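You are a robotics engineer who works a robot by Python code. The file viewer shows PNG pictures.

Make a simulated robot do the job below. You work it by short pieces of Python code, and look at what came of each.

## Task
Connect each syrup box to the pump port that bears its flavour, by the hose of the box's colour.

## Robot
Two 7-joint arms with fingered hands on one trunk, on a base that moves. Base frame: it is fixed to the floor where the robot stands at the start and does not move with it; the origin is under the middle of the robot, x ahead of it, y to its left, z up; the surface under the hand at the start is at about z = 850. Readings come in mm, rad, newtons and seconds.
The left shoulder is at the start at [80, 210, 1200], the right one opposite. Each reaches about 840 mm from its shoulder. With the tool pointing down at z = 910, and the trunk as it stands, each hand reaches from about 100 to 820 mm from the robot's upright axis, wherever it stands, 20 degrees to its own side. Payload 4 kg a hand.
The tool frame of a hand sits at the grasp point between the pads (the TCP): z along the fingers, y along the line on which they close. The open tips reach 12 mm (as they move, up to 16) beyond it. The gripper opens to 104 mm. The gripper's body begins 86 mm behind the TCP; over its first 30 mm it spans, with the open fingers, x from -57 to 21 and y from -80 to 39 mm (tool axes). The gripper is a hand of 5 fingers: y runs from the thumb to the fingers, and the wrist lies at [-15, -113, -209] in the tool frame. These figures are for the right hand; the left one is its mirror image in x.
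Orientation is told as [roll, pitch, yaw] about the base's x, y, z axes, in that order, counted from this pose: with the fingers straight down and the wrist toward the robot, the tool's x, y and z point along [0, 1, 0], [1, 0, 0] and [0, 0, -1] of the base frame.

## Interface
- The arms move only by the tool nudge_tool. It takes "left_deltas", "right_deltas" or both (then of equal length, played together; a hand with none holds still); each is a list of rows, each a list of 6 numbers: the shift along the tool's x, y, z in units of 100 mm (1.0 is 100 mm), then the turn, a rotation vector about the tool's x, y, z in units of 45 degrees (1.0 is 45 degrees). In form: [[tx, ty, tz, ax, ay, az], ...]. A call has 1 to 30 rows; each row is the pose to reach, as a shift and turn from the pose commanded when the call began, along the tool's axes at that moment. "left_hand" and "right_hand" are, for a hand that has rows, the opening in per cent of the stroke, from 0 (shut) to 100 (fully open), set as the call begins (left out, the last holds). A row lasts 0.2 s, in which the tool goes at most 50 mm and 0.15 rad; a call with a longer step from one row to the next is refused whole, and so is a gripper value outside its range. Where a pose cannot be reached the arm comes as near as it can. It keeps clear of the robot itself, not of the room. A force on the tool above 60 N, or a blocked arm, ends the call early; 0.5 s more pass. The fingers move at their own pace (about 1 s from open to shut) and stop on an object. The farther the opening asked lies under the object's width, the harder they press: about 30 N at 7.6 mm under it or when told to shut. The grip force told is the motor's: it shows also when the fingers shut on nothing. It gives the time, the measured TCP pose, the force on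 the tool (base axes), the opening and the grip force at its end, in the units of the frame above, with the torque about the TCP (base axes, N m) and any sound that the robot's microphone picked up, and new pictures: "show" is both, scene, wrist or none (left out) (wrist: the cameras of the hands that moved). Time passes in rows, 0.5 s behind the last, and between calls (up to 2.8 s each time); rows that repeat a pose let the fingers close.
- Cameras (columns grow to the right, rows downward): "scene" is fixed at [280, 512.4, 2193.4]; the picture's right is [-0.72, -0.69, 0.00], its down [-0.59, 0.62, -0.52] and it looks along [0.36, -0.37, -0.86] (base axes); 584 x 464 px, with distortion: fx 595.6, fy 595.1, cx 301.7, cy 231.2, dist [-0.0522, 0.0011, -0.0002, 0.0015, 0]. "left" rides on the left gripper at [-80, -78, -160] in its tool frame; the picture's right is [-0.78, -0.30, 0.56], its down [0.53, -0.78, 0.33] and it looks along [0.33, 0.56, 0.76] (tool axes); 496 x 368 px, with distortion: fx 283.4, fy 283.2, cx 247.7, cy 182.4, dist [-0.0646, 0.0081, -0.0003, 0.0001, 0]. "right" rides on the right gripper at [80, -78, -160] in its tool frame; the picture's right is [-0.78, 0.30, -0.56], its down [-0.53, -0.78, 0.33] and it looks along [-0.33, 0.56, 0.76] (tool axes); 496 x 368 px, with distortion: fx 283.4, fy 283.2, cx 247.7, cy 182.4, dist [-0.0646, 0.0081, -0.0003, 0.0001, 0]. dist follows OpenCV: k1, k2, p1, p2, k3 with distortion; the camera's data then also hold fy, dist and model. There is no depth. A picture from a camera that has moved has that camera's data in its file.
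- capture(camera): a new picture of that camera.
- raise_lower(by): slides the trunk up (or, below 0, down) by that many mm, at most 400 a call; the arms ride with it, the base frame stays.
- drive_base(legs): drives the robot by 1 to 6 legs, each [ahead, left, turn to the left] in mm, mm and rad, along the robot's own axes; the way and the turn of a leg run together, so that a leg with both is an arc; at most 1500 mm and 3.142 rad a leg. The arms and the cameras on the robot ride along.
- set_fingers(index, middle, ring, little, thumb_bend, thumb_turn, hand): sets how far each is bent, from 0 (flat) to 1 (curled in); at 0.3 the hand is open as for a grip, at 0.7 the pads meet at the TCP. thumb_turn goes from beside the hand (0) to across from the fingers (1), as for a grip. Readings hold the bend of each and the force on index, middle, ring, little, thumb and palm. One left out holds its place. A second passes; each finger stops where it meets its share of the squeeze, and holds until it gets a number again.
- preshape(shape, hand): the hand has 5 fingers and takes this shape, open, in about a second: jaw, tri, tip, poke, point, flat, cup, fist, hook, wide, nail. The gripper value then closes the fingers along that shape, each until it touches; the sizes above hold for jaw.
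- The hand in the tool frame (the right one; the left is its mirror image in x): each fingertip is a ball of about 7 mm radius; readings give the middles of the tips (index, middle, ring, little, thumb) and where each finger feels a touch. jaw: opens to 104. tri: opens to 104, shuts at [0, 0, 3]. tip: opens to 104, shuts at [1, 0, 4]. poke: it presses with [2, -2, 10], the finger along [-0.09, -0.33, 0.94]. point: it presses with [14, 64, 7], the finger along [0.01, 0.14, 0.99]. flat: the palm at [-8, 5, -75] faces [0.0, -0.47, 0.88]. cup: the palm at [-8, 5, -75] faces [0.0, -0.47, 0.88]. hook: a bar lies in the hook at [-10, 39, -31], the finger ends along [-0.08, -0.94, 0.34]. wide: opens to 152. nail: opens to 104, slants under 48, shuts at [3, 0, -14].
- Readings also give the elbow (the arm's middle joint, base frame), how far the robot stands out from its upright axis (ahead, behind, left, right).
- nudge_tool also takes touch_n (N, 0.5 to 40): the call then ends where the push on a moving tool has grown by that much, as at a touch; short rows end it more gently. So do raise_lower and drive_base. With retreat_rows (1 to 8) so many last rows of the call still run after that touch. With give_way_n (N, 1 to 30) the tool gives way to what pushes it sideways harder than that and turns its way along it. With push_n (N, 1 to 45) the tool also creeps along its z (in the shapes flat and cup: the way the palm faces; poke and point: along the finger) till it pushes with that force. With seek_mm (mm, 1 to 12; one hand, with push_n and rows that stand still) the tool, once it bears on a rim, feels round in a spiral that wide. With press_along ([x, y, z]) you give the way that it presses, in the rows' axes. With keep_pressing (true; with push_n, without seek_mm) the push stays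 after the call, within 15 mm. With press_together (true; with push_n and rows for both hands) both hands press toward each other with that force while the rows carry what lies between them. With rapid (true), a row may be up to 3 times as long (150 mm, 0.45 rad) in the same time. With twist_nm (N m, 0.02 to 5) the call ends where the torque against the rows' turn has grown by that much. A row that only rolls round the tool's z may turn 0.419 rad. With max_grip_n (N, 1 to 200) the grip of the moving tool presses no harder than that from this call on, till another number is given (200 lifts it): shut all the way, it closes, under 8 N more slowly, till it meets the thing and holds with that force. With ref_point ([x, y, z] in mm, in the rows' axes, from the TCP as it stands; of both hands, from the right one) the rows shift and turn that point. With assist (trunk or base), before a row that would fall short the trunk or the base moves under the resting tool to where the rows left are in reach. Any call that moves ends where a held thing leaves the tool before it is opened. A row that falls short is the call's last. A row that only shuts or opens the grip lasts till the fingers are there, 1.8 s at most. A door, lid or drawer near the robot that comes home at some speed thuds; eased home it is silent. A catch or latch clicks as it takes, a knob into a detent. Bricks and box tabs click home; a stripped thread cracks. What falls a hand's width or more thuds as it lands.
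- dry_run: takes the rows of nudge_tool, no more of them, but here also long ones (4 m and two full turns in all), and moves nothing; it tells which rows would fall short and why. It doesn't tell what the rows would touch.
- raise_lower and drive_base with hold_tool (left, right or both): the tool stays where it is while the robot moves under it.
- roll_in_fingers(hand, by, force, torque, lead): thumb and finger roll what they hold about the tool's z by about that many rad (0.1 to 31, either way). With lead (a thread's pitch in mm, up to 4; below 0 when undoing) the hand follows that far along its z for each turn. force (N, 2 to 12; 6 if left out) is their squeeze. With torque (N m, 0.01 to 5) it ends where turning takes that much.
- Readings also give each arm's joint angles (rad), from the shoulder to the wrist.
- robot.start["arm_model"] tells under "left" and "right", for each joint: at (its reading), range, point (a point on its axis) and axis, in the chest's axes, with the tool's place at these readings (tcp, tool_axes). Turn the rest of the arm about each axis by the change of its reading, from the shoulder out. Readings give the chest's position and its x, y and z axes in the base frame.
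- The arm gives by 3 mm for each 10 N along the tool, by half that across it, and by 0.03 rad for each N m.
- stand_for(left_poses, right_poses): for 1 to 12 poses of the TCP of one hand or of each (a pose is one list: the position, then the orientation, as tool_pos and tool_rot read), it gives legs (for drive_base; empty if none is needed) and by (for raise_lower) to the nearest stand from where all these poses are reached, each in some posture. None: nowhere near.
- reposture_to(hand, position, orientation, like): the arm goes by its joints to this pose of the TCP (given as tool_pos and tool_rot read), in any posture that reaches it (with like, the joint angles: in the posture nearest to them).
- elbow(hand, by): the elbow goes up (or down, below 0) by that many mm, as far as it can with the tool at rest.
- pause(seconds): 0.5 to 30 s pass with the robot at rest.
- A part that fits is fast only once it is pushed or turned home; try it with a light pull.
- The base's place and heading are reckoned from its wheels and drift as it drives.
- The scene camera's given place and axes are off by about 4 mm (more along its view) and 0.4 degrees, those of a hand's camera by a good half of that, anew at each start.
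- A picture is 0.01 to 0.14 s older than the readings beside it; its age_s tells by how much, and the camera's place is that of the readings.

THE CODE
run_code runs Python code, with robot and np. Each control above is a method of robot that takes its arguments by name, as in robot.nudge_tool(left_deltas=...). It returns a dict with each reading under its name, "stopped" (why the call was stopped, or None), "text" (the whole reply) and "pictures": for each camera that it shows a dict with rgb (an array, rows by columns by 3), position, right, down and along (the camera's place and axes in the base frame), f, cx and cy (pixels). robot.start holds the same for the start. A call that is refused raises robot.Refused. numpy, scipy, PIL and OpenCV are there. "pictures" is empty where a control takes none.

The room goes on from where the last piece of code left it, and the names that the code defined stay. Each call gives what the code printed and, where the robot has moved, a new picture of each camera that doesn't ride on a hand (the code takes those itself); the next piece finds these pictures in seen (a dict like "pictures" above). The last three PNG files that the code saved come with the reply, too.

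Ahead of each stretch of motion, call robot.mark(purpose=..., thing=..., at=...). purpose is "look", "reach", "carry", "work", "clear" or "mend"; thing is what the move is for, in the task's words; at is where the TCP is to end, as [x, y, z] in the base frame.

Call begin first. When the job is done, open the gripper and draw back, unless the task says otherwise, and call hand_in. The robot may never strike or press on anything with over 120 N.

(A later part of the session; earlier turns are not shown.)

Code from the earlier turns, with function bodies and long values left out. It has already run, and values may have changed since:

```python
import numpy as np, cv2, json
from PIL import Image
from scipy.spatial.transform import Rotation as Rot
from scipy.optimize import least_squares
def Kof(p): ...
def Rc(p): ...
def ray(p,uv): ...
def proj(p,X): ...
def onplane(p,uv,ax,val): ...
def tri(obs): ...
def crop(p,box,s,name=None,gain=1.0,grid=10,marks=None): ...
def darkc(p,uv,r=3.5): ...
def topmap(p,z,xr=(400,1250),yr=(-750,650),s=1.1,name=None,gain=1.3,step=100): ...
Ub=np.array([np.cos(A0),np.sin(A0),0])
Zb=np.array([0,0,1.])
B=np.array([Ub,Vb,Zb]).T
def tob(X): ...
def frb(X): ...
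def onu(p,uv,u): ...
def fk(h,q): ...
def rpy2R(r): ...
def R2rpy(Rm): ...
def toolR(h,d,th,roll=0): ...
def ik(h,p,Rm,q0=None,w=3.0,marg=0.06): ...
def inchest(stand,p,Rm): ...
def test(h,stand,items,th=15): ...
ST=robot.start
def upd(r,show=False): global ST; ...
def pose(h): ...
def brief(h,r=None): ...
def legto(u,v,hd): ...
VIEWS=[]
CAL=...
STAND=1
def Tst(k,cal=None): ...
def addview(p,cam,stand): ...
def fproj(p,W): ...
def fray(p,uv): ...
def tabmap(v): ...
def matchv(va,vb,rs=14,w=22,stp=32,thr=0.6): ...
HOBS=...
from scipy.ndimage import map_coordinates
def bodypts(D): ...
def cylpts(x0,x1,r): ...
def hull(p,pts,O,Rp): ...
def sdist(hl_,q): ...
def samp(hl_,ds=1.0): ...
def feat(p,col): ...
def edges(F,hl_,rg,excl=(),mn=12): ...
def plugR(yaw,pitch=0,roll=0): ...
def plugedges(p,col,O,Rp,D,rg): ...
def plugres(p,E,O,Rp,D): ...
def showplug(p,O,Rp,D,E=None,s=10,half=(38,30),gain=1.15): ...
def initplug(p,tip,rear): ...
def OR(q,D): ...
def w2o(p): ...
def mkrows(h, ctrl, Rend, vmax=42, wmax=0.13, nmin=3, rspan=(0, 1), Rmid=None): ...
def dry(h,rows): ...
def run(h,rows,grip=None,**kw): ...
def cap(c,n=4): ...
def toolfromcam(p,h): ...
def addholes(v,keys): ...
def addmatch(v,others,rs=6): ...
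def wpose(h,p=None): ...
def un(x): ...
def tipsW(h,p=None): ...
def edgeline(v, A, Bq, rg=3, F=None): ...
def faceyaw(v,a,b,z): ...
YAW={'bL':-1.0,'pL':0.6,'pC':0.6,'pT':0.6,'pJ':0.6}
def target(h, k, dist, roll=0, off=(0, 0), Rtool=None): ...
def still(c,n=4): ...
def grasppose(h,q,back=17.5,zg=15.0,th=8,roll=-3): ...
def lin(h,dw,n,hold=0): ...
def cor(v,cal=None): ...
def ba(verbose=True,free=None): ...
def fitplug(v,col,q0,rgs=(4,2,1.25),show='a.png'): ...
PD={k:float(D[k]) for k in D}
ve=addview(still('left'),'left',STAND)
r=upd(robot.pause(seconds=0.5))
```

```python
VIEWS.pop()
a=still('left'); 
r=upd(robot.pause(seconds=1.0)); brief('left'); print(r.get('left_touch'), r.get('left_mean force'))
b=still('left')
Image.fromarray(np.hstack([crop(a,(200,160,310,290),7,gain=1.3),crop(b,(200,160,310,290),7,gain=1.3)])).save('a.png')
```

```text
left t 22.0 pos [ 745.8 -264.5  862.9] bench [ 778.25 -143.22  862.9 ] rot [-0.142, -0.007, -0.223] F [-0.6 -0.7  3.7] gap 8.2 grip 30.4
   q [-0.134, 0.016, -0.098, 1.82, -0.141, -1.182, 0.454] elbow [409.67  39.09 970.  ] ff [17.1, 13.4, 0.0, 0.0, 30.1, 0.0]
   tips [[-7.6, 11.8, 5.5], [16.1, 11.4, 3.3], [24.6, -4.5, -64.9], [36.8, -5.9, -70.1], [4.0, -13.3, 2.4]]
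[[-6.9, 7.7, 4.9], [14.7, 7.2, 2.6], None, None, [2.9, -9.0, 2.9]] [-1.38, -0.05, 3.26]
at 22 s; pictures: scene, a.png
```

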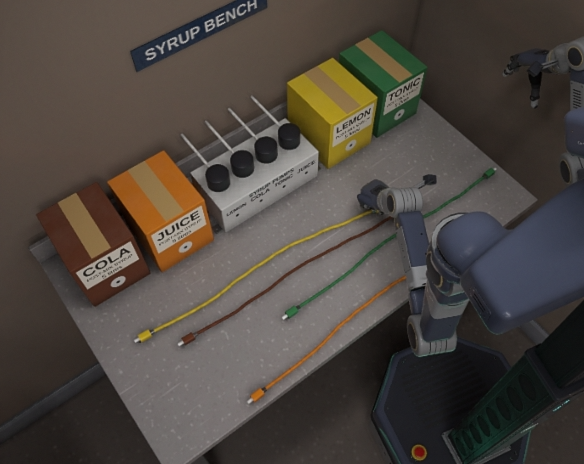

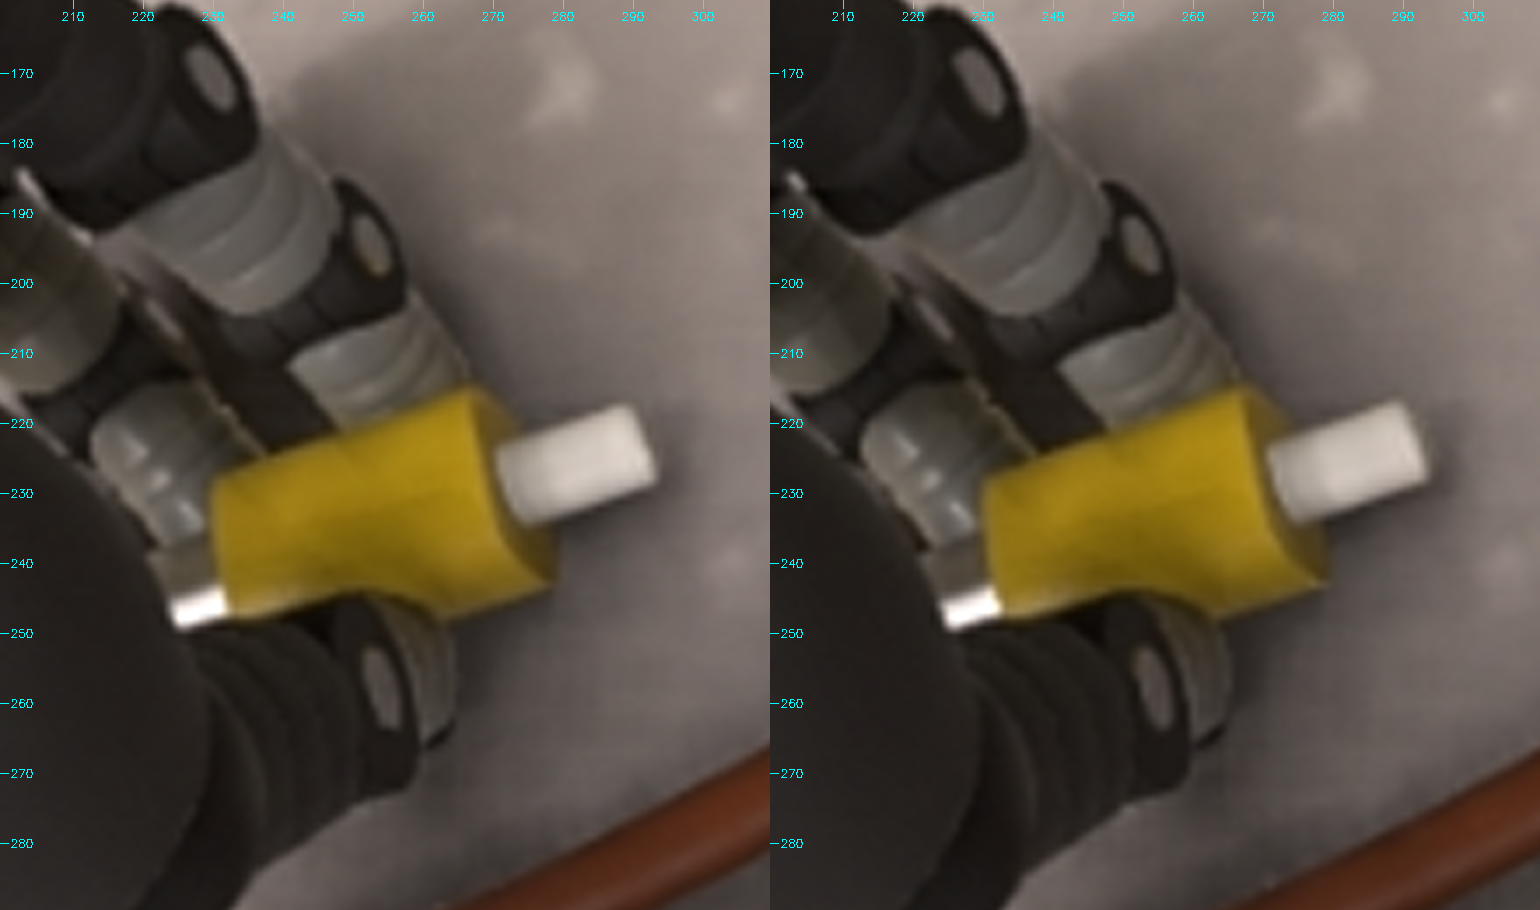

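```python
def ring(D,x=0,n=7):
    q=[]
    for k,(sy,sz) in enumerate([(1,1),(-1,1),(-1,-1),(1,-1)]):
        for t in np.linspace(0,np.pi/2,n)+k*np.pi/2: q.append([x,sy*(D['W']/2-D['r'])+D['r']*np.cos(t),sz*(D['Hh']/2-D['r'])+D['r']*np.sin(t)])
    return np.array(q)
def circ(p,X,r):
    uv=fproj(p,X); rr=r*p['f']/((X-p['position'])@p['along']); a=np.linspace(0,2*np.pi,20,endpoint=False); return uv+rr*np.c_[np.cos(a),np.sin(a)]
def edges6(p,col,O,Rp,D,rg,held=True):
    hb=hull(p,bodypts(D),O,Rp);hp=hull(p,cylpts(0,D['pl'],D['pr']),O,Rp);hf=hull(p,cylpts(-D['L']-14,-D['L'],5.5),O,Rp); fr=hull(p,ring(D),O,Rp)
    im=np.asarray(p['rgb'],float); lum=im.mean(2); F=feat(p,col); ex=[(hp,1.5),(hf,1.5)]
    if held:
        side=np.sign((p['position']-O)@Rp[:,1]); ex.append((hull(p,np.array([[x,side*y,z] for x in(-9,-50) for y in(6,25) for z in(-9,5)]),O,Rp),0.5))
    vis=(p['position']-O)@Rp[:,0]>12
    e0=edges(F,hb,rg,ex+([(fr,1.2)] if vis else []),mn=6 if col=='b' else 10)
    e1=edges(feat(p,'w'),hp,rg,[(hb,1.5)],mn=15)
    e2=np.zeros((0,2))
    if vis:
        ea=edges(100*F/(lum+15),fr,rg,[(hp,1.5)],mn=8); ea=ea[sdist(hb,ea)>-1.0-rg/2] if len(ea) else ea
        eb=edges(-F,fr,min(rg,2),[(hp,1.5)],mn=3 if col=='b' else 6); eb=eb[sdist(hb,eb)<-2.0] if len(eb) else eb
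        e2=np.r_[ea,eb]
    return e0,e1,e2
def fit6(v,col,O0,R0,sig=(3,3,1.5,8,4,4),rgs=(4,2.5,1.5,1.25),show='a.png',held=True,init=None,extra=None):
    p=cor(v); sig=np.array(sig,float); x=np.zeros(6) if init is None else np.array(init,float)
    def ps(x): return O0+R0@x[:3],R0@Rot.from_euler('ZYX',x[3:],degrees=True).as_matrix()
    for rg in rgs:
        E=edges6(p,col,*ps(x),PD,rg,held)
        def f(x):
            O,Rp=ps(x); r=np.r_[plugres(p,E,O,Rp,PD),sdist(hull(p,ring(PD),O,Rp),E[2])]; c=max(0.3,rg/4)
            r=np.sign(r)*np.sqrt(np.log1p((r/c)**2))*c/0.7
            return np.r_[r,x/sig,[] if extra is None else extra(O,Rp)]
        s=least_squares(f,x,diff_step=None,x_scale=1.); x=s.x
    O,Rp=ps(x); sd=np.sqrt(np.diag(np.linalg.inv(s.jac.T@s.jac)))
    print('fit6 d',x,'+-',sd,'n',[len(e) for e in E],'res',(0.7*np.median(abs(s.fun))).round(2))
    if show:
        o=showplug(p,O,Rp,PD,(np.r_[E[0],E[2]],E[1]),s=11,half=(45,35),gain=1.4); c=fproj(p,O-8*Rp[:,0]); b0=np.array([int(c[0]-45),int(c[1]-35)])
        cv2.polylines(o,[((hull(p,ring(PD),O,Rp)-b0)*11+5).round().astype(np.int32)],True,(0,255,255),1); Image.fromarray(o).save(show)
    return O,Rp
def ang(Rp):
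    return Rot.from_matrix(B.T@Rp).as_euler('ZYX',degrees=True)
ve=addview(b,'left',STAND); addholes(ve,['bL']); addmatch(ve,[5,6,9]); EXTRA=[lambda c:(c['zt']-850.2)/0.6]; ba(False); print(CAL['zt'],CAL['left'],CAL['dv'][ve['i']])
q=fitplug(ve,'y',initplug(cor(ve),(291.5,222.5),(222,243)),show=None)
O,Rp=fit6(ve,'y',*OR(q,PD),sig=(3,3,1,8,4,4)); print(tob(O),ang(Rp))
def vtool(v):
    # tool pose in the world that goes with a view (with that view's fitted pose correction)
    p=dict(v['p']); d=CAL['dv'].get(v['i'])
    if d is not None:
        p['position']=p['position']+d[:3]; p['right'],p['down'],p['along']=(Rot.from_rotvec(d[3:]/1000).as_matrix()@v['R']).T
    tp,Rt=toolfromcam(p,v['cam']); Rz,t=Tst(v['stand']); return Rz@tp+t,Rz@Rt
tp,Rt=vtool(ve); IH=(Rt.T@(O-tp),Rt.T@Rp); print(IH)
tch=np.array([t for t in ST['left_touch'] if t is not None]); print('touch in plug',(tch-IH[0])@IH[1])
```

```text
bL pred [208.24  21.63] seen [206.82  22.84]
850.6861793998711 [ 0.22 -0.51  3.28 -2.14  6.19 -0.08] [-1.02 -1.42  0.54  0.83  0.31 -0.11]
plug [ 770.97 -159.56 -102.32] n 63 41 res 0.13
fit6 d [ 0.97 -0.07  0.13  0.52  1.22 -0.68] +- [0.29 0.33 0.78 0.42 0.72 1.82] n [52, 41, 48] res 0.12
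[ 770.7 -160.5  859.8] [-101.8     1.22   -0.68]
(array([-14.16,  -4.42,   6.04]), array([[-0.98, -0.14, -0.17],
       [-0.14,  0.99,  0.02],
       [ 0.16,  0.04, -0.99]]))
touch in plug [[ -8.97  10.97   0.11]
 [-30.37   7.45  -1.2 ]
 [-16.53  -6.98   0.2 ]]
at 22 s; pictures: a.png
```

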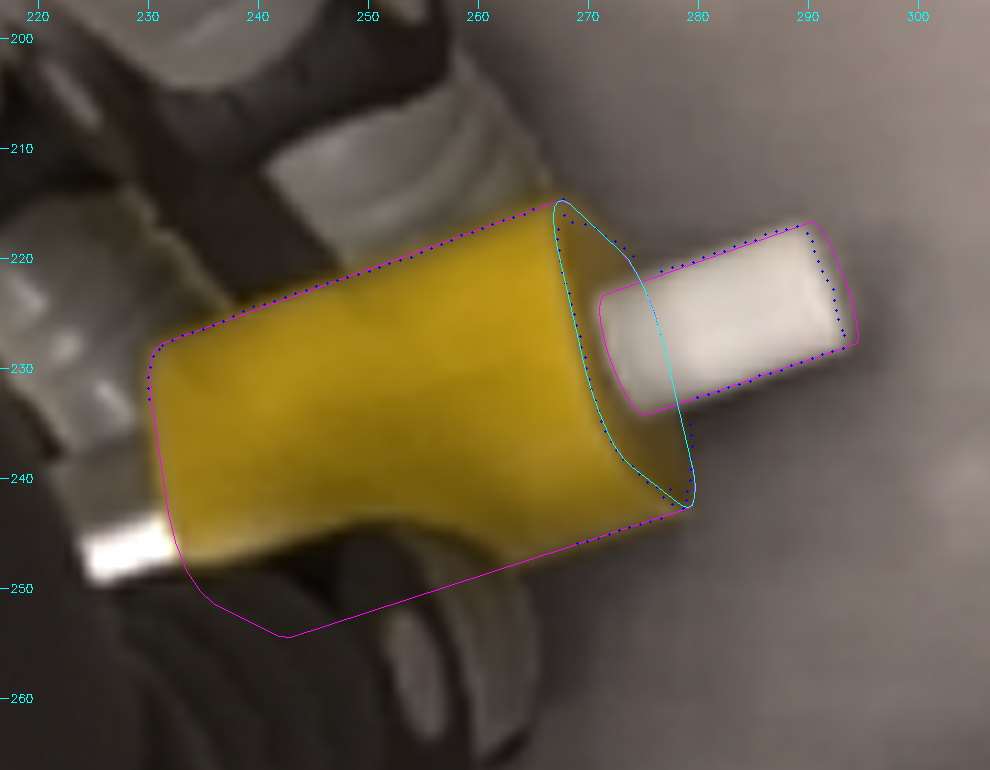

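```python
IH=(IH[0],IH[1]@Rot.from_euler('X',0.68,degrees=True).as_matrix())
ROLL=20
tp,Rt=wpose('left')
T,RT=target('left','bL',-16,ROLL); dry('left',mkrows('left',[tp+[0,0,60],T-120*Ub+[0,0,20],T],RT,rspan=(0.1,0.9)))
T,RT=target('left','bL',65,ROLL)
rows=mkrows('left',[tp+[0,0,50],T-50*Ub+[0,0,15],T],RT,rspan=(0.1,1.0),vmax=25); dry('left',rows)
robot.mark(purpose='carry',thing='right plug of the yellow hose, to the LEMON box',at=w2o(target('left','bL',-14,ROLL)[0]).round().tolist())
r=run('left',rows); print(r.get('left_touch'))
```

```text
18 rows; dry: every row is in reach
left fingertips at the last pose, as now bent (base frame): [[918.0, -330.0, 894.0], [895.0, -330.0, 894.0], [878.0, -324.0, 962.0], [865.0, -324.0, 966.0], [906.0, -353.0, 904.0]]
17 rows; dry: every row is in reach
left fingertips at the last pose, as now bent (base frame): [[838.0, -318.0, 894.0], [815.0, -318.0, 894.0], [798.0, -312.0, 962.0], [785.0, -311.0, 966.0], [826.0, -341.0, 904.0]]
left t 25.9 pos [ 829.8 -328.7  901.4] bench [ 871.34 -193.32  901.4 ] rot [-0.112, 0.336, 1.566] F [0.69 0.11 0.1 ] gap 6.8 grip 20.9
   q [-0.41, 0.81, 0.138, 0.993, -0.421, -1.904, 2.211] elbow [ 585.43  -93.99 1048.2 ] ff [12.5, 14.3, 0.1, 0.1, 21.0, 0.1]
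   tips [[-8.3, 11.1, 5.1], [9.1, 13.6, 3.3], [25.2, -3.9, -65.8], [37.5, -5.4, -71.1], [3.0, -14.6, 2.9]]
   MSG ["left joints allow a turn about the tool's z of: [5.236, -1.047]"]
[[-7.3, 6.4, 4.8], [7.0, 9.9, 3.9], None, None, [0.8, -9.5, 2.9]]
at 26 s; pictures: scene
```

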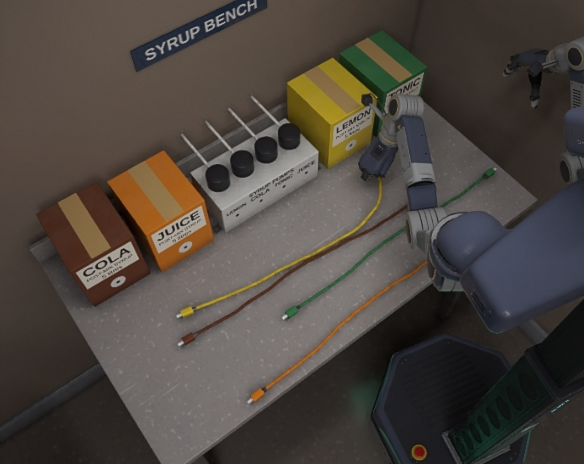

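```python
vf=addview(still('left'),'left',STAND); p=cor(vf); tp,Rt=vtool(vf); print('err',tob(tp-T),Rot.from_matrix(Rt@RT.T).as_rotvec()*1000)
crop(vf['p'],(0,0,496,368),3,'a.png',1.1,grid=50,marks=[fproj(p,CAL['H']['bL'])])
Image.fromarray(showplug(p,tp+Rt@IH[0],Rt@IH[1],PD,s=9,half=(55,45))).save('b.png')
```

```text
err [-2.99  2.26 -3.52] [3.95 1.16 5.12]
at 26 s; pictures: a.png, b.png
```

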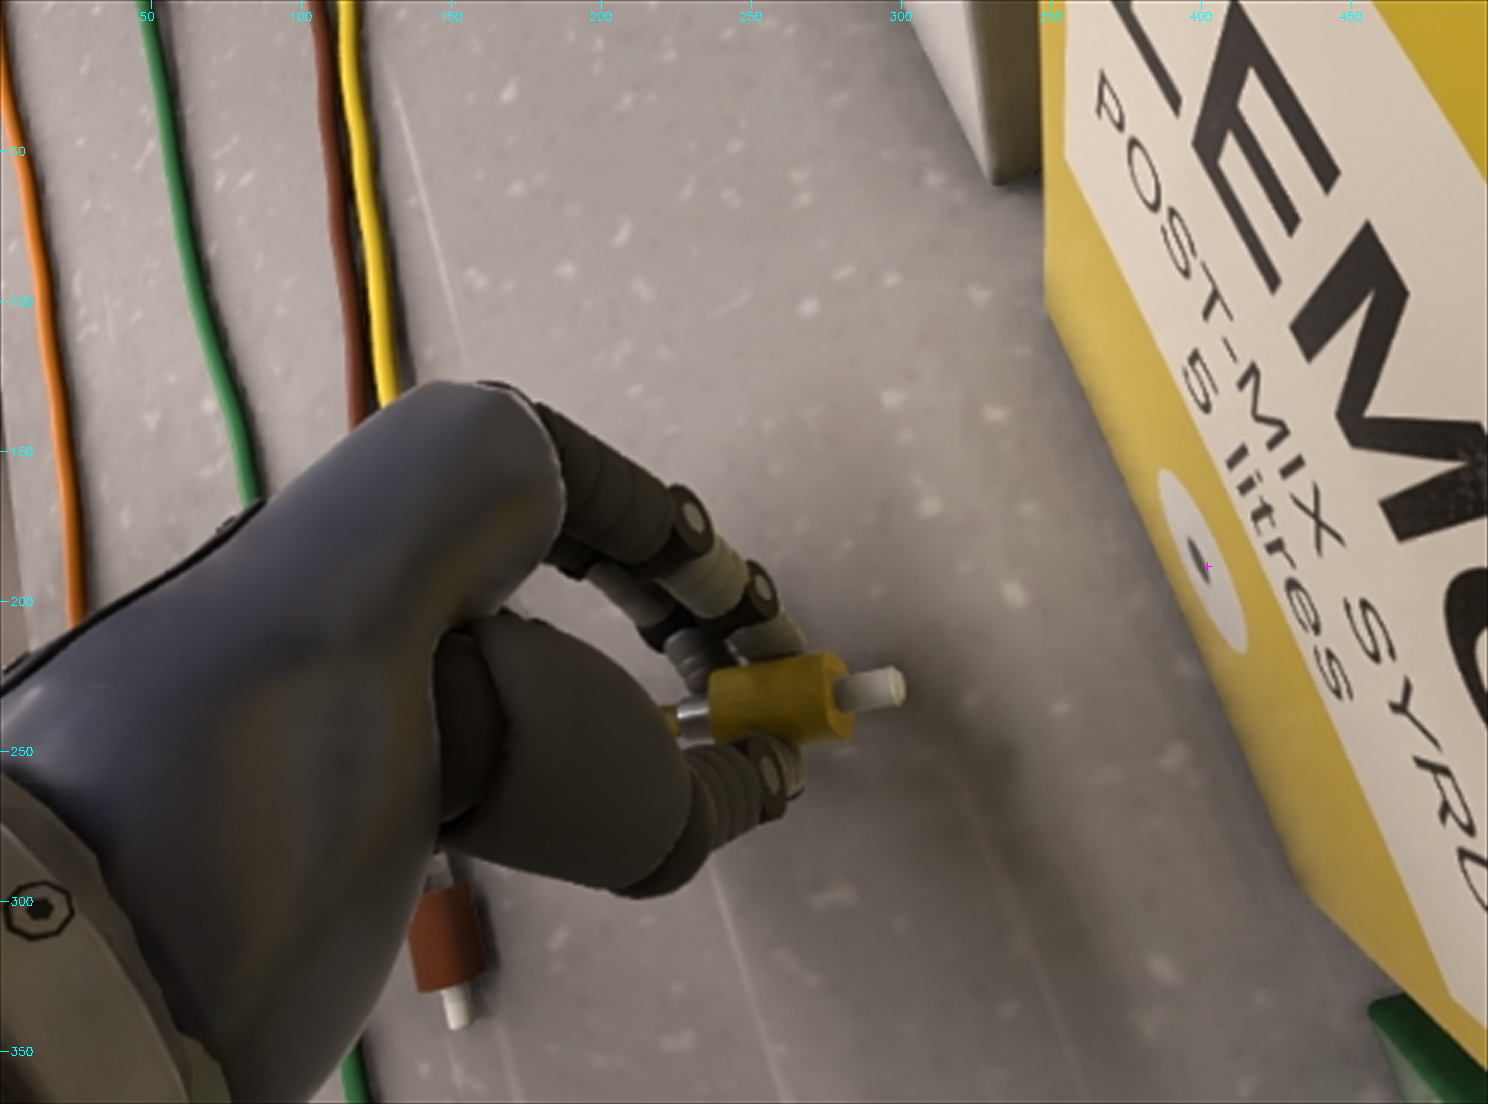

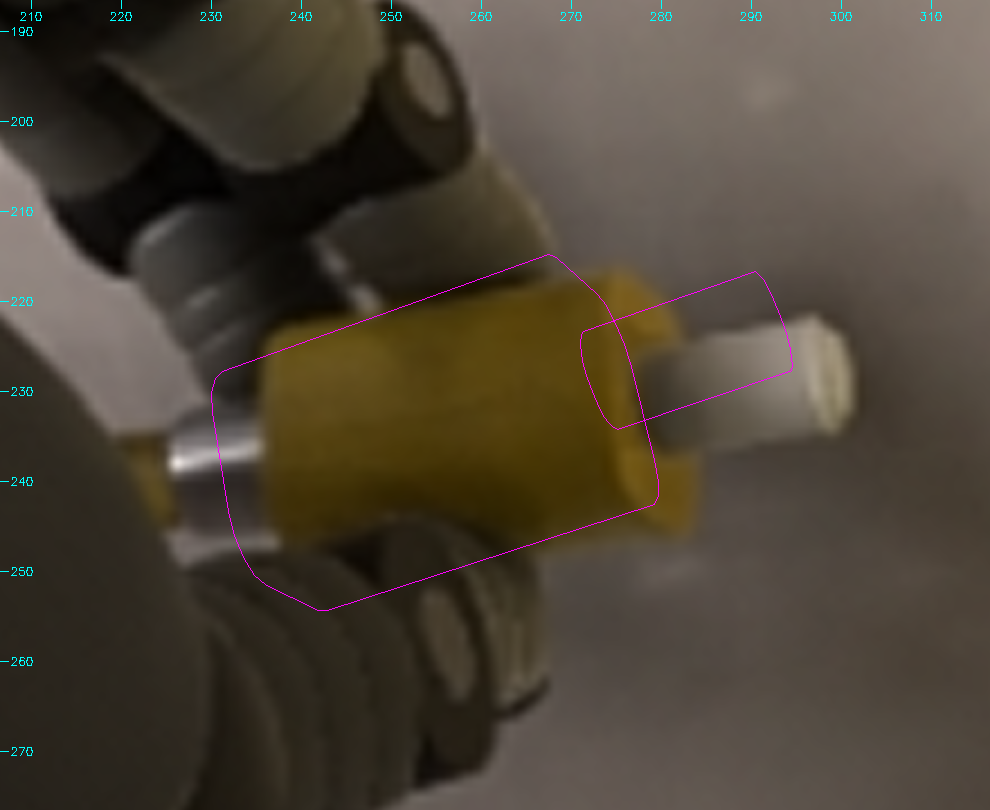

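```python
def gedges(im,hl_,rg,excl=(),mn=6,keep=None):
    q,n=samp(hl_); k=np.ones(len(q),bool)
    for e,m in excl: k&=sdist(e,q)>m
    if keep is not None: k&=keep(q)
    q,n=q[k],n[k]; t=np.arange(-rg-1,rg+1.01,0.25); out=[]
    if not len(q): return np.zeros((0,2))
    tg=np.c_[-n[:,1],n[:,0]]; v=0
    for a in(-0.8,0,0.8):
        pts=(q+a*tg)[:,None]+n[:,None]*t[None,:,None]
        v=v+np.stack([map_coordinates(im[...,c],[pts[...,1],pts[...,0]],order=3,mode='nearest',prefilter=False) for c in range(im.shape[2])],-1)/3
    g=np.linalg.norm(v[:,:-4]-v[:,4:],axis=2); tt=t[2:-2]
    for i,jj in enumerate((g*np.exp(-0.5*(tt/(1.3*rg))**2)).argmax(1)):
        while 0<jj<g.shape[1]-1 and max(g[i,jj-1],g[i,jj+1])>g[i,jj]: jj+=1 if g[i,jj+1]>g[i,jj-1] else -1
        if 0<jj<g.shape[1]-1 and g[i,jj]>mn:
            dd=0.5*(g[i,jj-1]-g[i,jj+1])/(g[i,jj-1]-2*g[i,jj]+g[i,jj+1]-1e-9); out.append(q[i]+n[i]*(tt[jj]+0.25*dd))
    return np.array(out).reshape(-1,2)
from scipy.ndimage import spline_filter
def edges6(p,col,O,Rp,D,rg,held=True):
    hb=hull(p,bodypts(D),O,Rp);hp=hull(p,cylpts(0,D['pl'],D['pr']),O,Rp);hf=hull(p,cylpts(-D['L']-14,-D['L'],5.5),O,Rp); fr=hull(p,ring(D),O,Rp)
    im=np.asarray(p['rgb'],float); im=np.stack([spline_filter(im[...,c],3) for c in range(3)],-1); ex=[(hp,1.5),(hf,1.5)]
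    if held:
        side=np.sign((p['position']-O)@Rp[:,1]); ex.append((hull(p,np.array([[x,side*y,z] for x in(-9,-50) for y in(6,25) for z in(-9,5)]),O,Rp),0.5))
    vis=(p['position']-O)@Rp[:,0]>15
    e0=gedges(im,hb,rg,ex,mn=6)
    e1=gedges(im,hp,rg,[(hb,1.5)],mn=8)
    e2=gedges(im,fr,min(rg,2),[(hp,1.5)],mn=3,keep=lambda q:sdist(hb,q)<-2.5) if vis else np.zeros((0,2))
    return e0,e1,e2
p=cor(vf)
uv=darkc(p,(399,187),7); print(uv, fproj(p,CAL['H']['bL']))
def ringfit(v,k,uv0=None,rad=18.,show=None):
    # centre of the white ring round a box hole, from its outline
    p=cor(v); Rp=plugR(YAW[k]); im=np.asarray(p['rgb'],float); im=np.stack([spline_filter(im[...,c],3) for c in range(3)],-1)
    O0=CAL['H'][k].copy(); sh=np.zeros(2) if uv0 is None else np.array(uv0)-fproj(p,O0); a=np.linspace(0,2*np.pi,72,endpoint=False)
    def hl(x): return hull(p,np.c_[0*a,x[2]*np.cos(a),x[2]*np.sin(a)],O0,Rp)+x[:2]
    x=np.r_[sh,rad]
    for rg in(3,1.5):
        E=gedges(im,hl(x),rg,mn=15); s=least_squares(lambda x:sdist(hl(x),E),x,loss='cauchy',f_scale=0.4); x=s.x
    print('ring r',x[2].round(2),'res',np.median(abs(s.fun)).round(2)); return fproj(p,O0)+x[:2]
print(ringfit(vf,'bL',uv),ringfit(VIEWS[5],'bL'),[o for o in HOBS if o[0]==5][0])
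HOBS.append((vf['i'],'bL',uv)); addmatch(vf,[0,2,3,5,6,9],rs=8); ba()
tp,Rt=vtool(vf); O0=tp+Rt@IH[0];R0_=Rt@IH[1]
def inhand(v,col,h,init=None,sigz=0.8,show='a.png'):
    tp,Rt=vtool(v); O0=tp+Rt@IH[0];R0_=Rt@IH[1]; G=O0-17*R0_[:,0]
    O,Rp=fit6(v,col,O0,R0_,sig=(5,8,6,15,6,3),init=init,extra=lambda O,Rp:[((G-O)@Rp[:,2])/sigz],show=show)
    return (Rt.T@(O-tp),Rt.T@Rp),O,Rp
IH2,O,Rp=inhand(vf,'y','left',init=[3.5,-2.5,0,-10,0,0]); print(tob(O),ang(Rp),'tip',tob(O+PD['pl']*Rp[:,0]-CAL['H']['bL']))
tch=np.array([t for t in ST['left_touch'] if t is not None]); print('touch in plug',(tch-IH2[0])@IH2[1])
```

```text
[398.02 187.  ] [401.99 188.47]
ring r 18.91 res 0.18
ring r 19.27 res 0.06
[399.68 186.23] [228.59  67.34] (5, 'bL', array([228.64,  67.41]))
match [(6, 10, 25, 0.09), (9, 10, 26, 0.09), (0, 11, 39, 0.17), (2, 11, 31, 0.13), (3, 11, 21, 0.11), (5, 11, 6, 0.15), (6, 11, 7, 0.12), (9, 11, 7, 0.18)]
holes [(6, 'bL', 0.12), (6, 'pJ', 0.03), (8, 'bL', 0.08), (8, 'pJ', 0.04), (8, 'pT', 0.08), (9, 'bL', 0.1), (10, 'bL', 0.03), (11, 'bL', 0.51)]
scene [-2.06  0.53 -2.3  -0.19 -0.23 -7.99]
left [-0.22  0.32  2.62 -3.18  7.23 -0.15]
right [-2.56  2.06  0.83 -3.22 -2.14 -1.19]
zt 850.6491500125844
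drift [-2.46 -1.97 -1.26] dv {6: [0.1, 0.1, -0.7, -0.1, -1.5, -0.8], 8: [0.3, 1.2, 0.7, -0.4, 0.0, 0.8], 9: [-0.0, -0.3, -0.5, 0.7, 1.0, 0.7], 10: [-1.1, -1.4, 0.4, 0.9, 0.2, 0.1], 11: [-0.1, -0.0, 0.9, -0.6, -0.1, -1.9]}
{'bC': [971.0, 524.1, 900.6], 'bJ': [956.2, 341.7, 900.6], 'bL': [961.8, -197.3, 901.0], 'bT': [967.6, -382.3, 900.6], 'pL': [958.0, 184.5, 900.6], 'pC': [958.8, 109.7, 900.6], 'pT': [959.6, 34.8, 900.6], 'pJ': [960.5, -40.0, 900.6]}
fit6 d [  3.19  -4.35   0.81 -10.97  -1.67   2.23] +- [0.21 0.28 0.67 0.39 0.64 1.4 ] n [72, 41, 26] res 0.16
[ 885.27 -199.57  900.23] [ -9.53  -5.19 -17.32] tip [-63.32  -4.43   0.45]
touch in plug [[-14.09  11.59  -0.71]
 [-28.74  10.22  -1.67]
 [-16.74  -6.11   0.54]]
at 26 s; pictures: a.png
```

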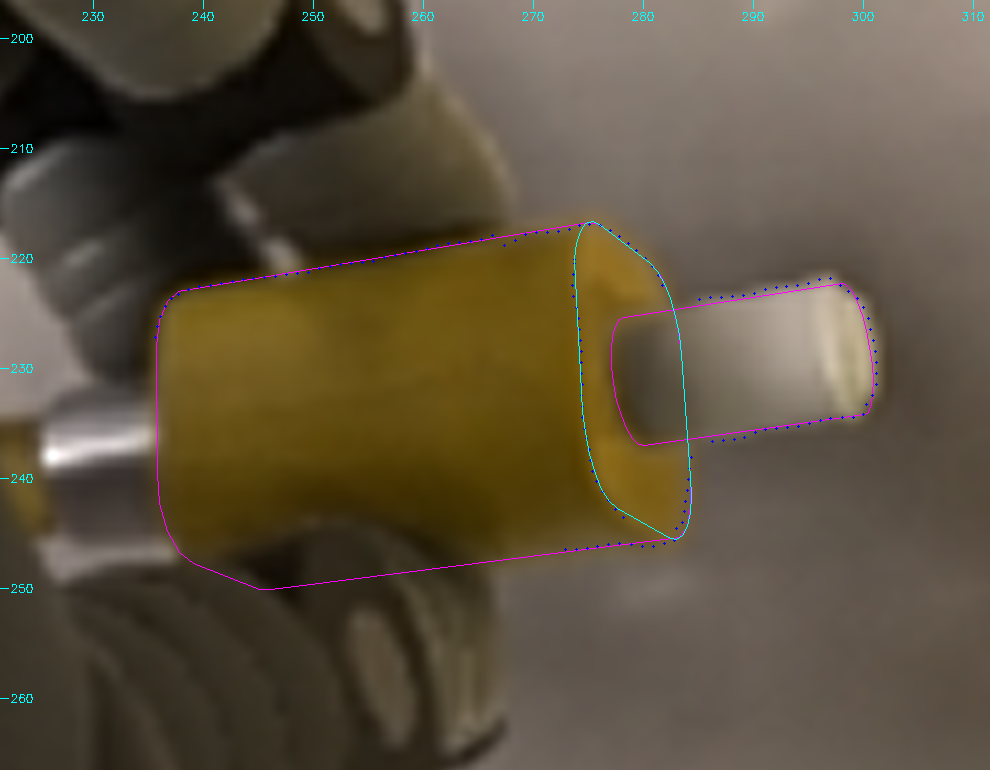

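```python
uh=ringfit(vf,'bL',(399.3,186.8),rad=4.4); print(uh)
HOBS[-1]=(vf['i'],'bL',(uh+np.array([399.68,186.23]))/2); ba(False); print(CAL['dv'][vf['i']],tob(CAL['H']['bL']))
IH2,O,Rp=inhand(vf,'y','left',init=[3.2,-4.3,0.8,-11,-1.7,2],show=None); IH=IH2; print(tob(O),ang(Rp),'tip',tob(O+PD['pl']*Rp[:,0]-CAL['H']['bL']))
def target(h,k,dist,roll=0,off=(0,0),dyaw=0,dpitch=0):
    s=1 if h=='right' else -1
    Ra=plugR(YAW[k]); Rt=plugR(YAW[k]+dyaw,dpitch,roll*s)@IH[1].T
    tip=CAL['H'][k]-dist*Ra[:,0]+off[0]*Ra[:,1]+off[1]*Zb
    return tip-Rt@(IH[0]+PD['pl']*IH[1][:,0]),Rt
def corrT(v,T,RT):
    # express a wanted pose in terms of the uncorrected camera pose, using this view's fitted error
    a,Ra=vtool(v); b,Rb=wpose(v['cam'],v['p']); return T+(b-a),Rb@Ra.T@RT
ROLL=20
T,RT=corrT(vf,*target('left','bL',-17,ROLL,dyaw=-2,dpitch=-2)); dry('left',mkrows('left',[T],RT))
T,RT=corrT(vf,*target('left','bL',32,ROLL,dyaw=-2,dpitch=-2))
r=run('left',mkrows('left',[T],RT,vmax=12,wmax=0.06)); print(r.get('left_touch'))
```

```text
ring r 4.66 res 0.05
[399.03 186.39]
[-0.15 -0.02  0.83 -0.34 -0.18 -2.04] [ 962.45 -197.29  900.56]
fit6 d [  3.14  -4.36   0.81 -10.97  -1.68   2.23] +- [0.21 0.28 0.67 0.39 0.64 1.4 ] n [72, 41, 26] res 0.16
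[ 885.19 -199.53  900.2 ] [ -9.54  -5.19 -17.3 ] tip [-64.09  -4.45   0.85]
4 rows; dry: every row is in reach
left fingertips at the last pose, as now bent (base frame): [[916.0, -330.0, 895.0], [899.0, -331.0, 894.0], [879.0, -325.0, 965.0], [866.0, -326.0, 970.0], [909.0, -354.0, 905.0]]
left t 27.1 pos [ 859.7 -331.8  900.7] bench [ 901.36 -191.66  900.7 ] rot [-0.04, 0.361, 1.721] F [-0.41 -0.57  0.  ] gap 6.8 grip 21.2
   q [-0.351, 0.967, 0.195, 0.733, -0.4, -1.854, 2.3] elbow [ 618.34 -102.8  1085.5 ] ff [12.5, 14.1, 0.1, 0.0, 20.9, 0.1]
   tips [[-8.3, 11.1, 5.1], [9.1, 13.6, 3.3], [25.2, -3.9, -65.8], [37.5, -5.4, -71.1], [3.0, -14.6, 2.9]]
   MSG ["left joints allow a turn about the tool's z of: [4.887, -0.873]"]
[[-7.1, 6.8, 4.5], [6.9, 9.9, 4.7], None, None, [1.1, -9.0, 3.2]]
at 27 s; pictures: scene
```

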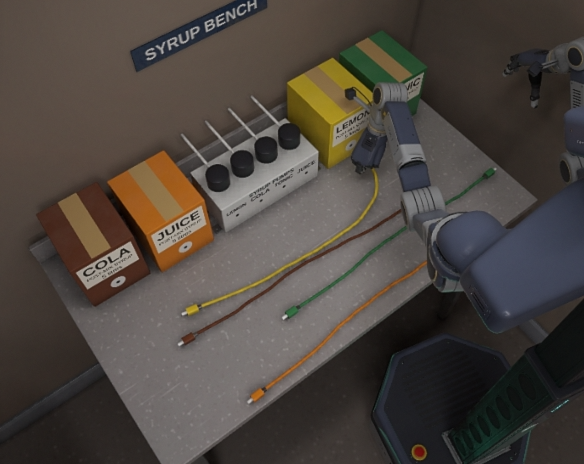

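```python
vg=addview(still('left'),'left',STAND); addmatch(vg,[2,3,vf['i']]); ba(False); print(CAL['dv'][vg['i']])
p=cor(vg); crop(vg['p'],(0,0,496,368),3,'b.png',1.3,grid=50,marks=[fproj(p,CAL['H']['bL'])])
IH2,O,Rp=inhand(vg,'y','left'); print(tob(O),ang(Rp),'tip',tob(O+PD['pl']*Rp[:,0]-CAL['H']['bL']))
```

```text
[ 0.45  0.01  0.99  1.29  0.56 -0.49]
fit6 d [ 0.37 -0.29  0.29 -0.11 -0.2  -0.53] +- [0.27 0.21 0.65 0.4  0.63 1.34] n [73, 41, 26] res 0.14
[ 916.23 -196.88  899.99] [ -1.96  -2.25 -20.43] tip [-32.31  -0.22  -0.04]
at 27 s; pictures: b.png, a.png
```

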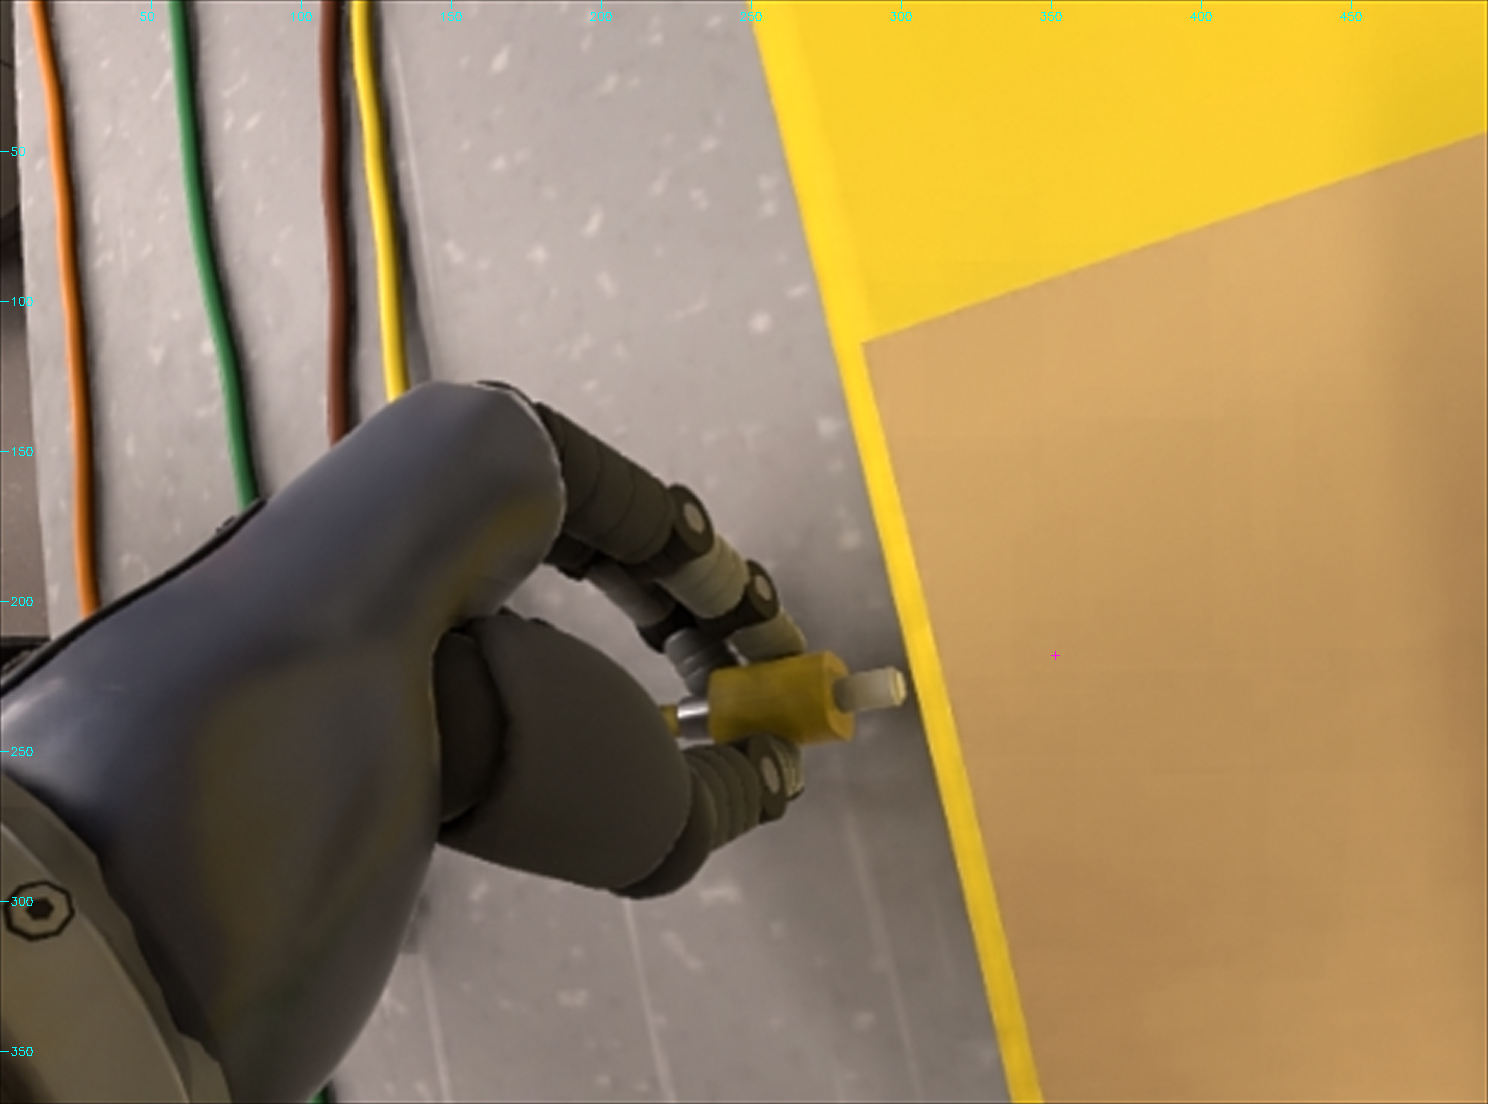

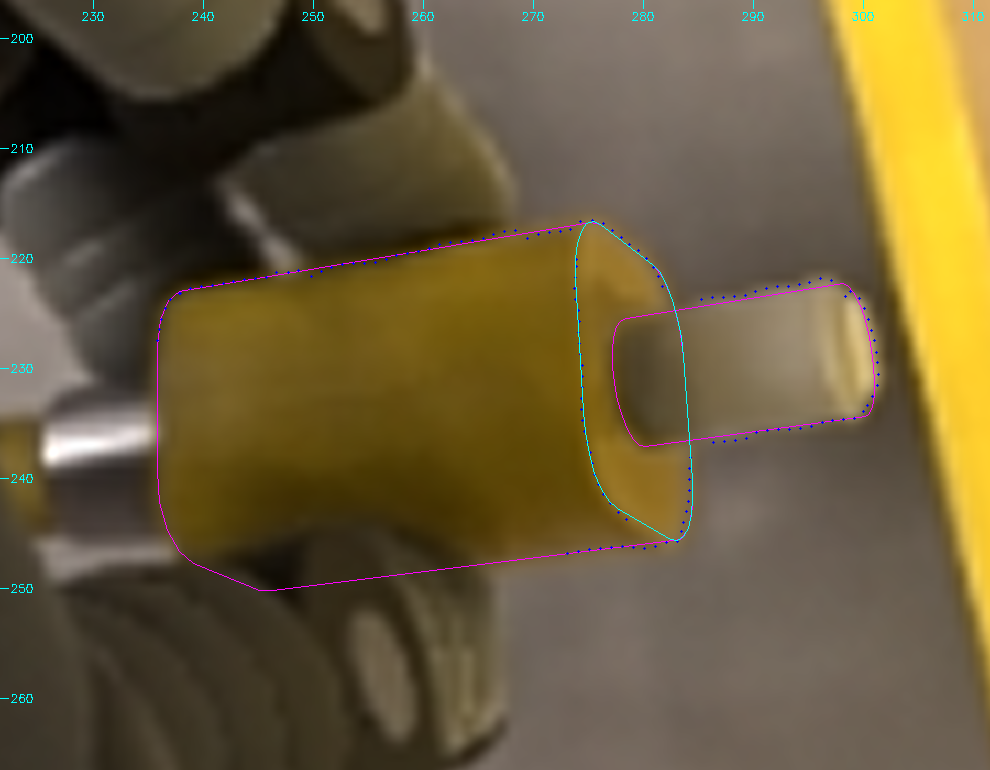

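```python
IH=IH2
def tipstate(h,k,vref):
    # pin tip relative to hole k, from the present camera pose and the reference view's pose error
    a,Ra=vtool(vref); b,Rb=wpose(h,vref['p']); tp,Rt=wpose(h); tp=tp+(a-b); Rt=Ra@Rb.T@Rt
    return (tp+Rt@(IH[0]+PD['pl']*IH[1][:,0])-CAL['H'][k])@plugR(YAW[k])
def slide(h,k,vref,ds,lat=True):
    # rows along the hole's axis to the tip depths ds (negative: before the hole), centring on the way
    t=tipstate(h,k,vref); Rt=wpose(h)[1]; Ra=plugR(YAW[k]); rows=[]
    for i,d in enumerate(ds):
        f=min(1,(i+1)/3) if lat else 0
        rows.append(np.r_[Rt.T@Ra@np.array([d-t[0],-t[1]*f,-t[2]*f])/100,0,0,0].round(5).tolist())
    return rows
robot.mark(purpose='work',thing='push the yellow hose into the LEMON box',at=w2o(target('left','bL',-13.5,ROLL)[0]).round().tolist())
r=run('left',slide('left','bL',vg,[-28,-23,-18,-13,-9,-6,-4]+list(np.arange(-2.5,14,1.5))),touch_n=4); print(r.get('left_touch'),tipstate('left','bL',vg))
```

```text
STOPPED: stopped in row 14 (left hand): the force on the tool changed by as much as was asked; the commanded pose now lies on the row's line, as far along as the tool got
left t 30.5 pos [ 897.3 -338.2  901.7] bench [ 939.5  -192.03  901.7 ] rot [-0.044, 0.363, 1.72] F [-0.42  0.74  0.4 ] gap 5.8 grip 29.8
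   q [-0.29, 1.122, 0.192, 0.445, -0.407, -1.723, 2.32] elbow [ 648.19 -106.42 1121.2 ] ff [14.4, 14.5, 0.1, 0.0, 29.4, 0.0]
   tips [[-10.6, 9.8, 4.6], [10.8, 13.3, 3.9], [25.0, -4.2, -64.5], [36.6, -6.3, -69.9], [3.1, -13.3, 3.7]]
   MSG ["left joints allow a turn about the tool's z of: [4.014, -0.175]", "stopped in row 14 (left hand): the force on the tool changed by as much as was asked; the commanded pose now lies on the row's line, as far along as the tool got"]
[[-7.8, 6.3, 3.4], [10.7, 9.7, 4.7], None, None, [3.2, -9.1, 2.3]] [5.78 0.74 2.05]
at 30 s; pictures: scene
```

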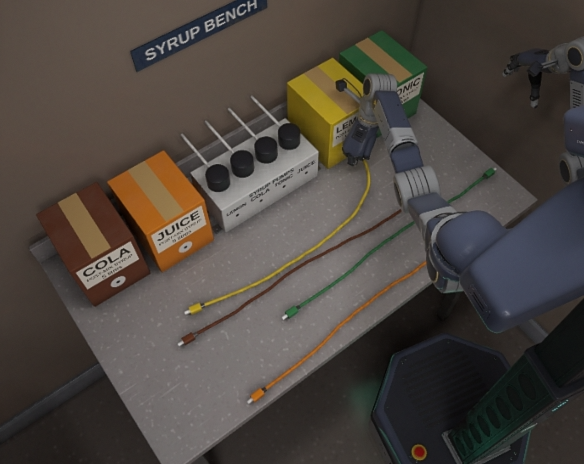

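```python
sc=still('scene',8); pS=cor(dict(VIEWS[0],p=sc))
crop(sc,(325,115,395,185),13,'a.png',1.8,marks=[fproj(pS,CAL['H']['bL'])])
crop(still('left'),(0,0,496,368),2,'b.png',1.0,grid=50)
crop(still('right'),(0,0,496,368),2,'c.png',1.3,grid=50)
print(r['text'])
```

```text
time: 30.5
left_tool_pos: [897.3, -338.2, 901.7]
left_tool_rot: [-0.044, 0.363, 1.72]
left_wrist_force: [-0.3, 0.8, 0.4]
left_ft_torque: [0.01, -0.06, -0.02]
left_finger_gap: 5.8
left_gripper_force: 29.8
left_shape: tri
left_bend: [0.66, 0.66, 1.0, 1.0, 0.66, 1.0]
left_finger forces: [14.4, 14.5, 0.1, 0.0, 29.4, 0.0]
left_fingertips: [[-10.6, 9.8, 4.6], [10.8, 13.3, 3.9], [25.0, -4.2, -64.5], [36.6, -6.3, -69.9], [3.1, -13.3, 3.7]]
left_touch: [[-7.8, 6.3, 3.4], [10.7, 9.7, 4.7], -, -, [3.2, -9.1, 2.3]]
left_joint angles: [-0.29, 1.122, 0.192, 0.445, -0.407, -1.723, 2.32]
left_elbow: [623.2, -207.6, 1121.2]
right_tool_pos: [637.2, -638.5, 1117.0]
right_tool_rot: [0.002, 0.002, -0.387]
right_wrist_force: [0.4, 0.9, 0.2]
right_ft_torque: [0.04, -0.03, -0.01]
right_finger_gap: 103.6
right_gripper_force: 0.1
right_shape: jaw
right_bend: [0.3, 0.3, 0.3, 0.3, 0.3, 0.97]
right_finger forces: [0.0, 0.0, 0.1, 0.1, 0.1, 0.1]
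right_fingertips: [[6.0, 58.2, 2.7], [-10.8, 58.9, 3.0], [-27.5, 58.8, 0.7], [-42.7, 56.7, -18.6], [-0.1, -59.2, 1.4]]
right_joint angles: [0.456, 0.838, -0.288, 1.881, 0.361, -2.009, 0.082]
right_elbow: [399.2, -586.3, 1054.0]
left joints allow a turn about the tool's z of: [4.014, -0.175]
trunk travel left (down, up): [-645.0, 195.0]
robot x, y, heading: [268.5, -204.3, -0.391]
stands out: [673.0, 270.0, 290.0, 366.0]
chest position: [272.0, -204.8, 1269.8]
chest axes: [[0.926, -0.3776, -0.0032], [0.3776, 0.926, 0.0006], [0.0028, -0.0018, 1.0]]
stopped in row 14 (left hand): the force on the tool changed by as much as was asked; the commanded pose now lies on the row's line, as far along as the tool got
at 30 s; pictures: a.png, b.png, c.png
```

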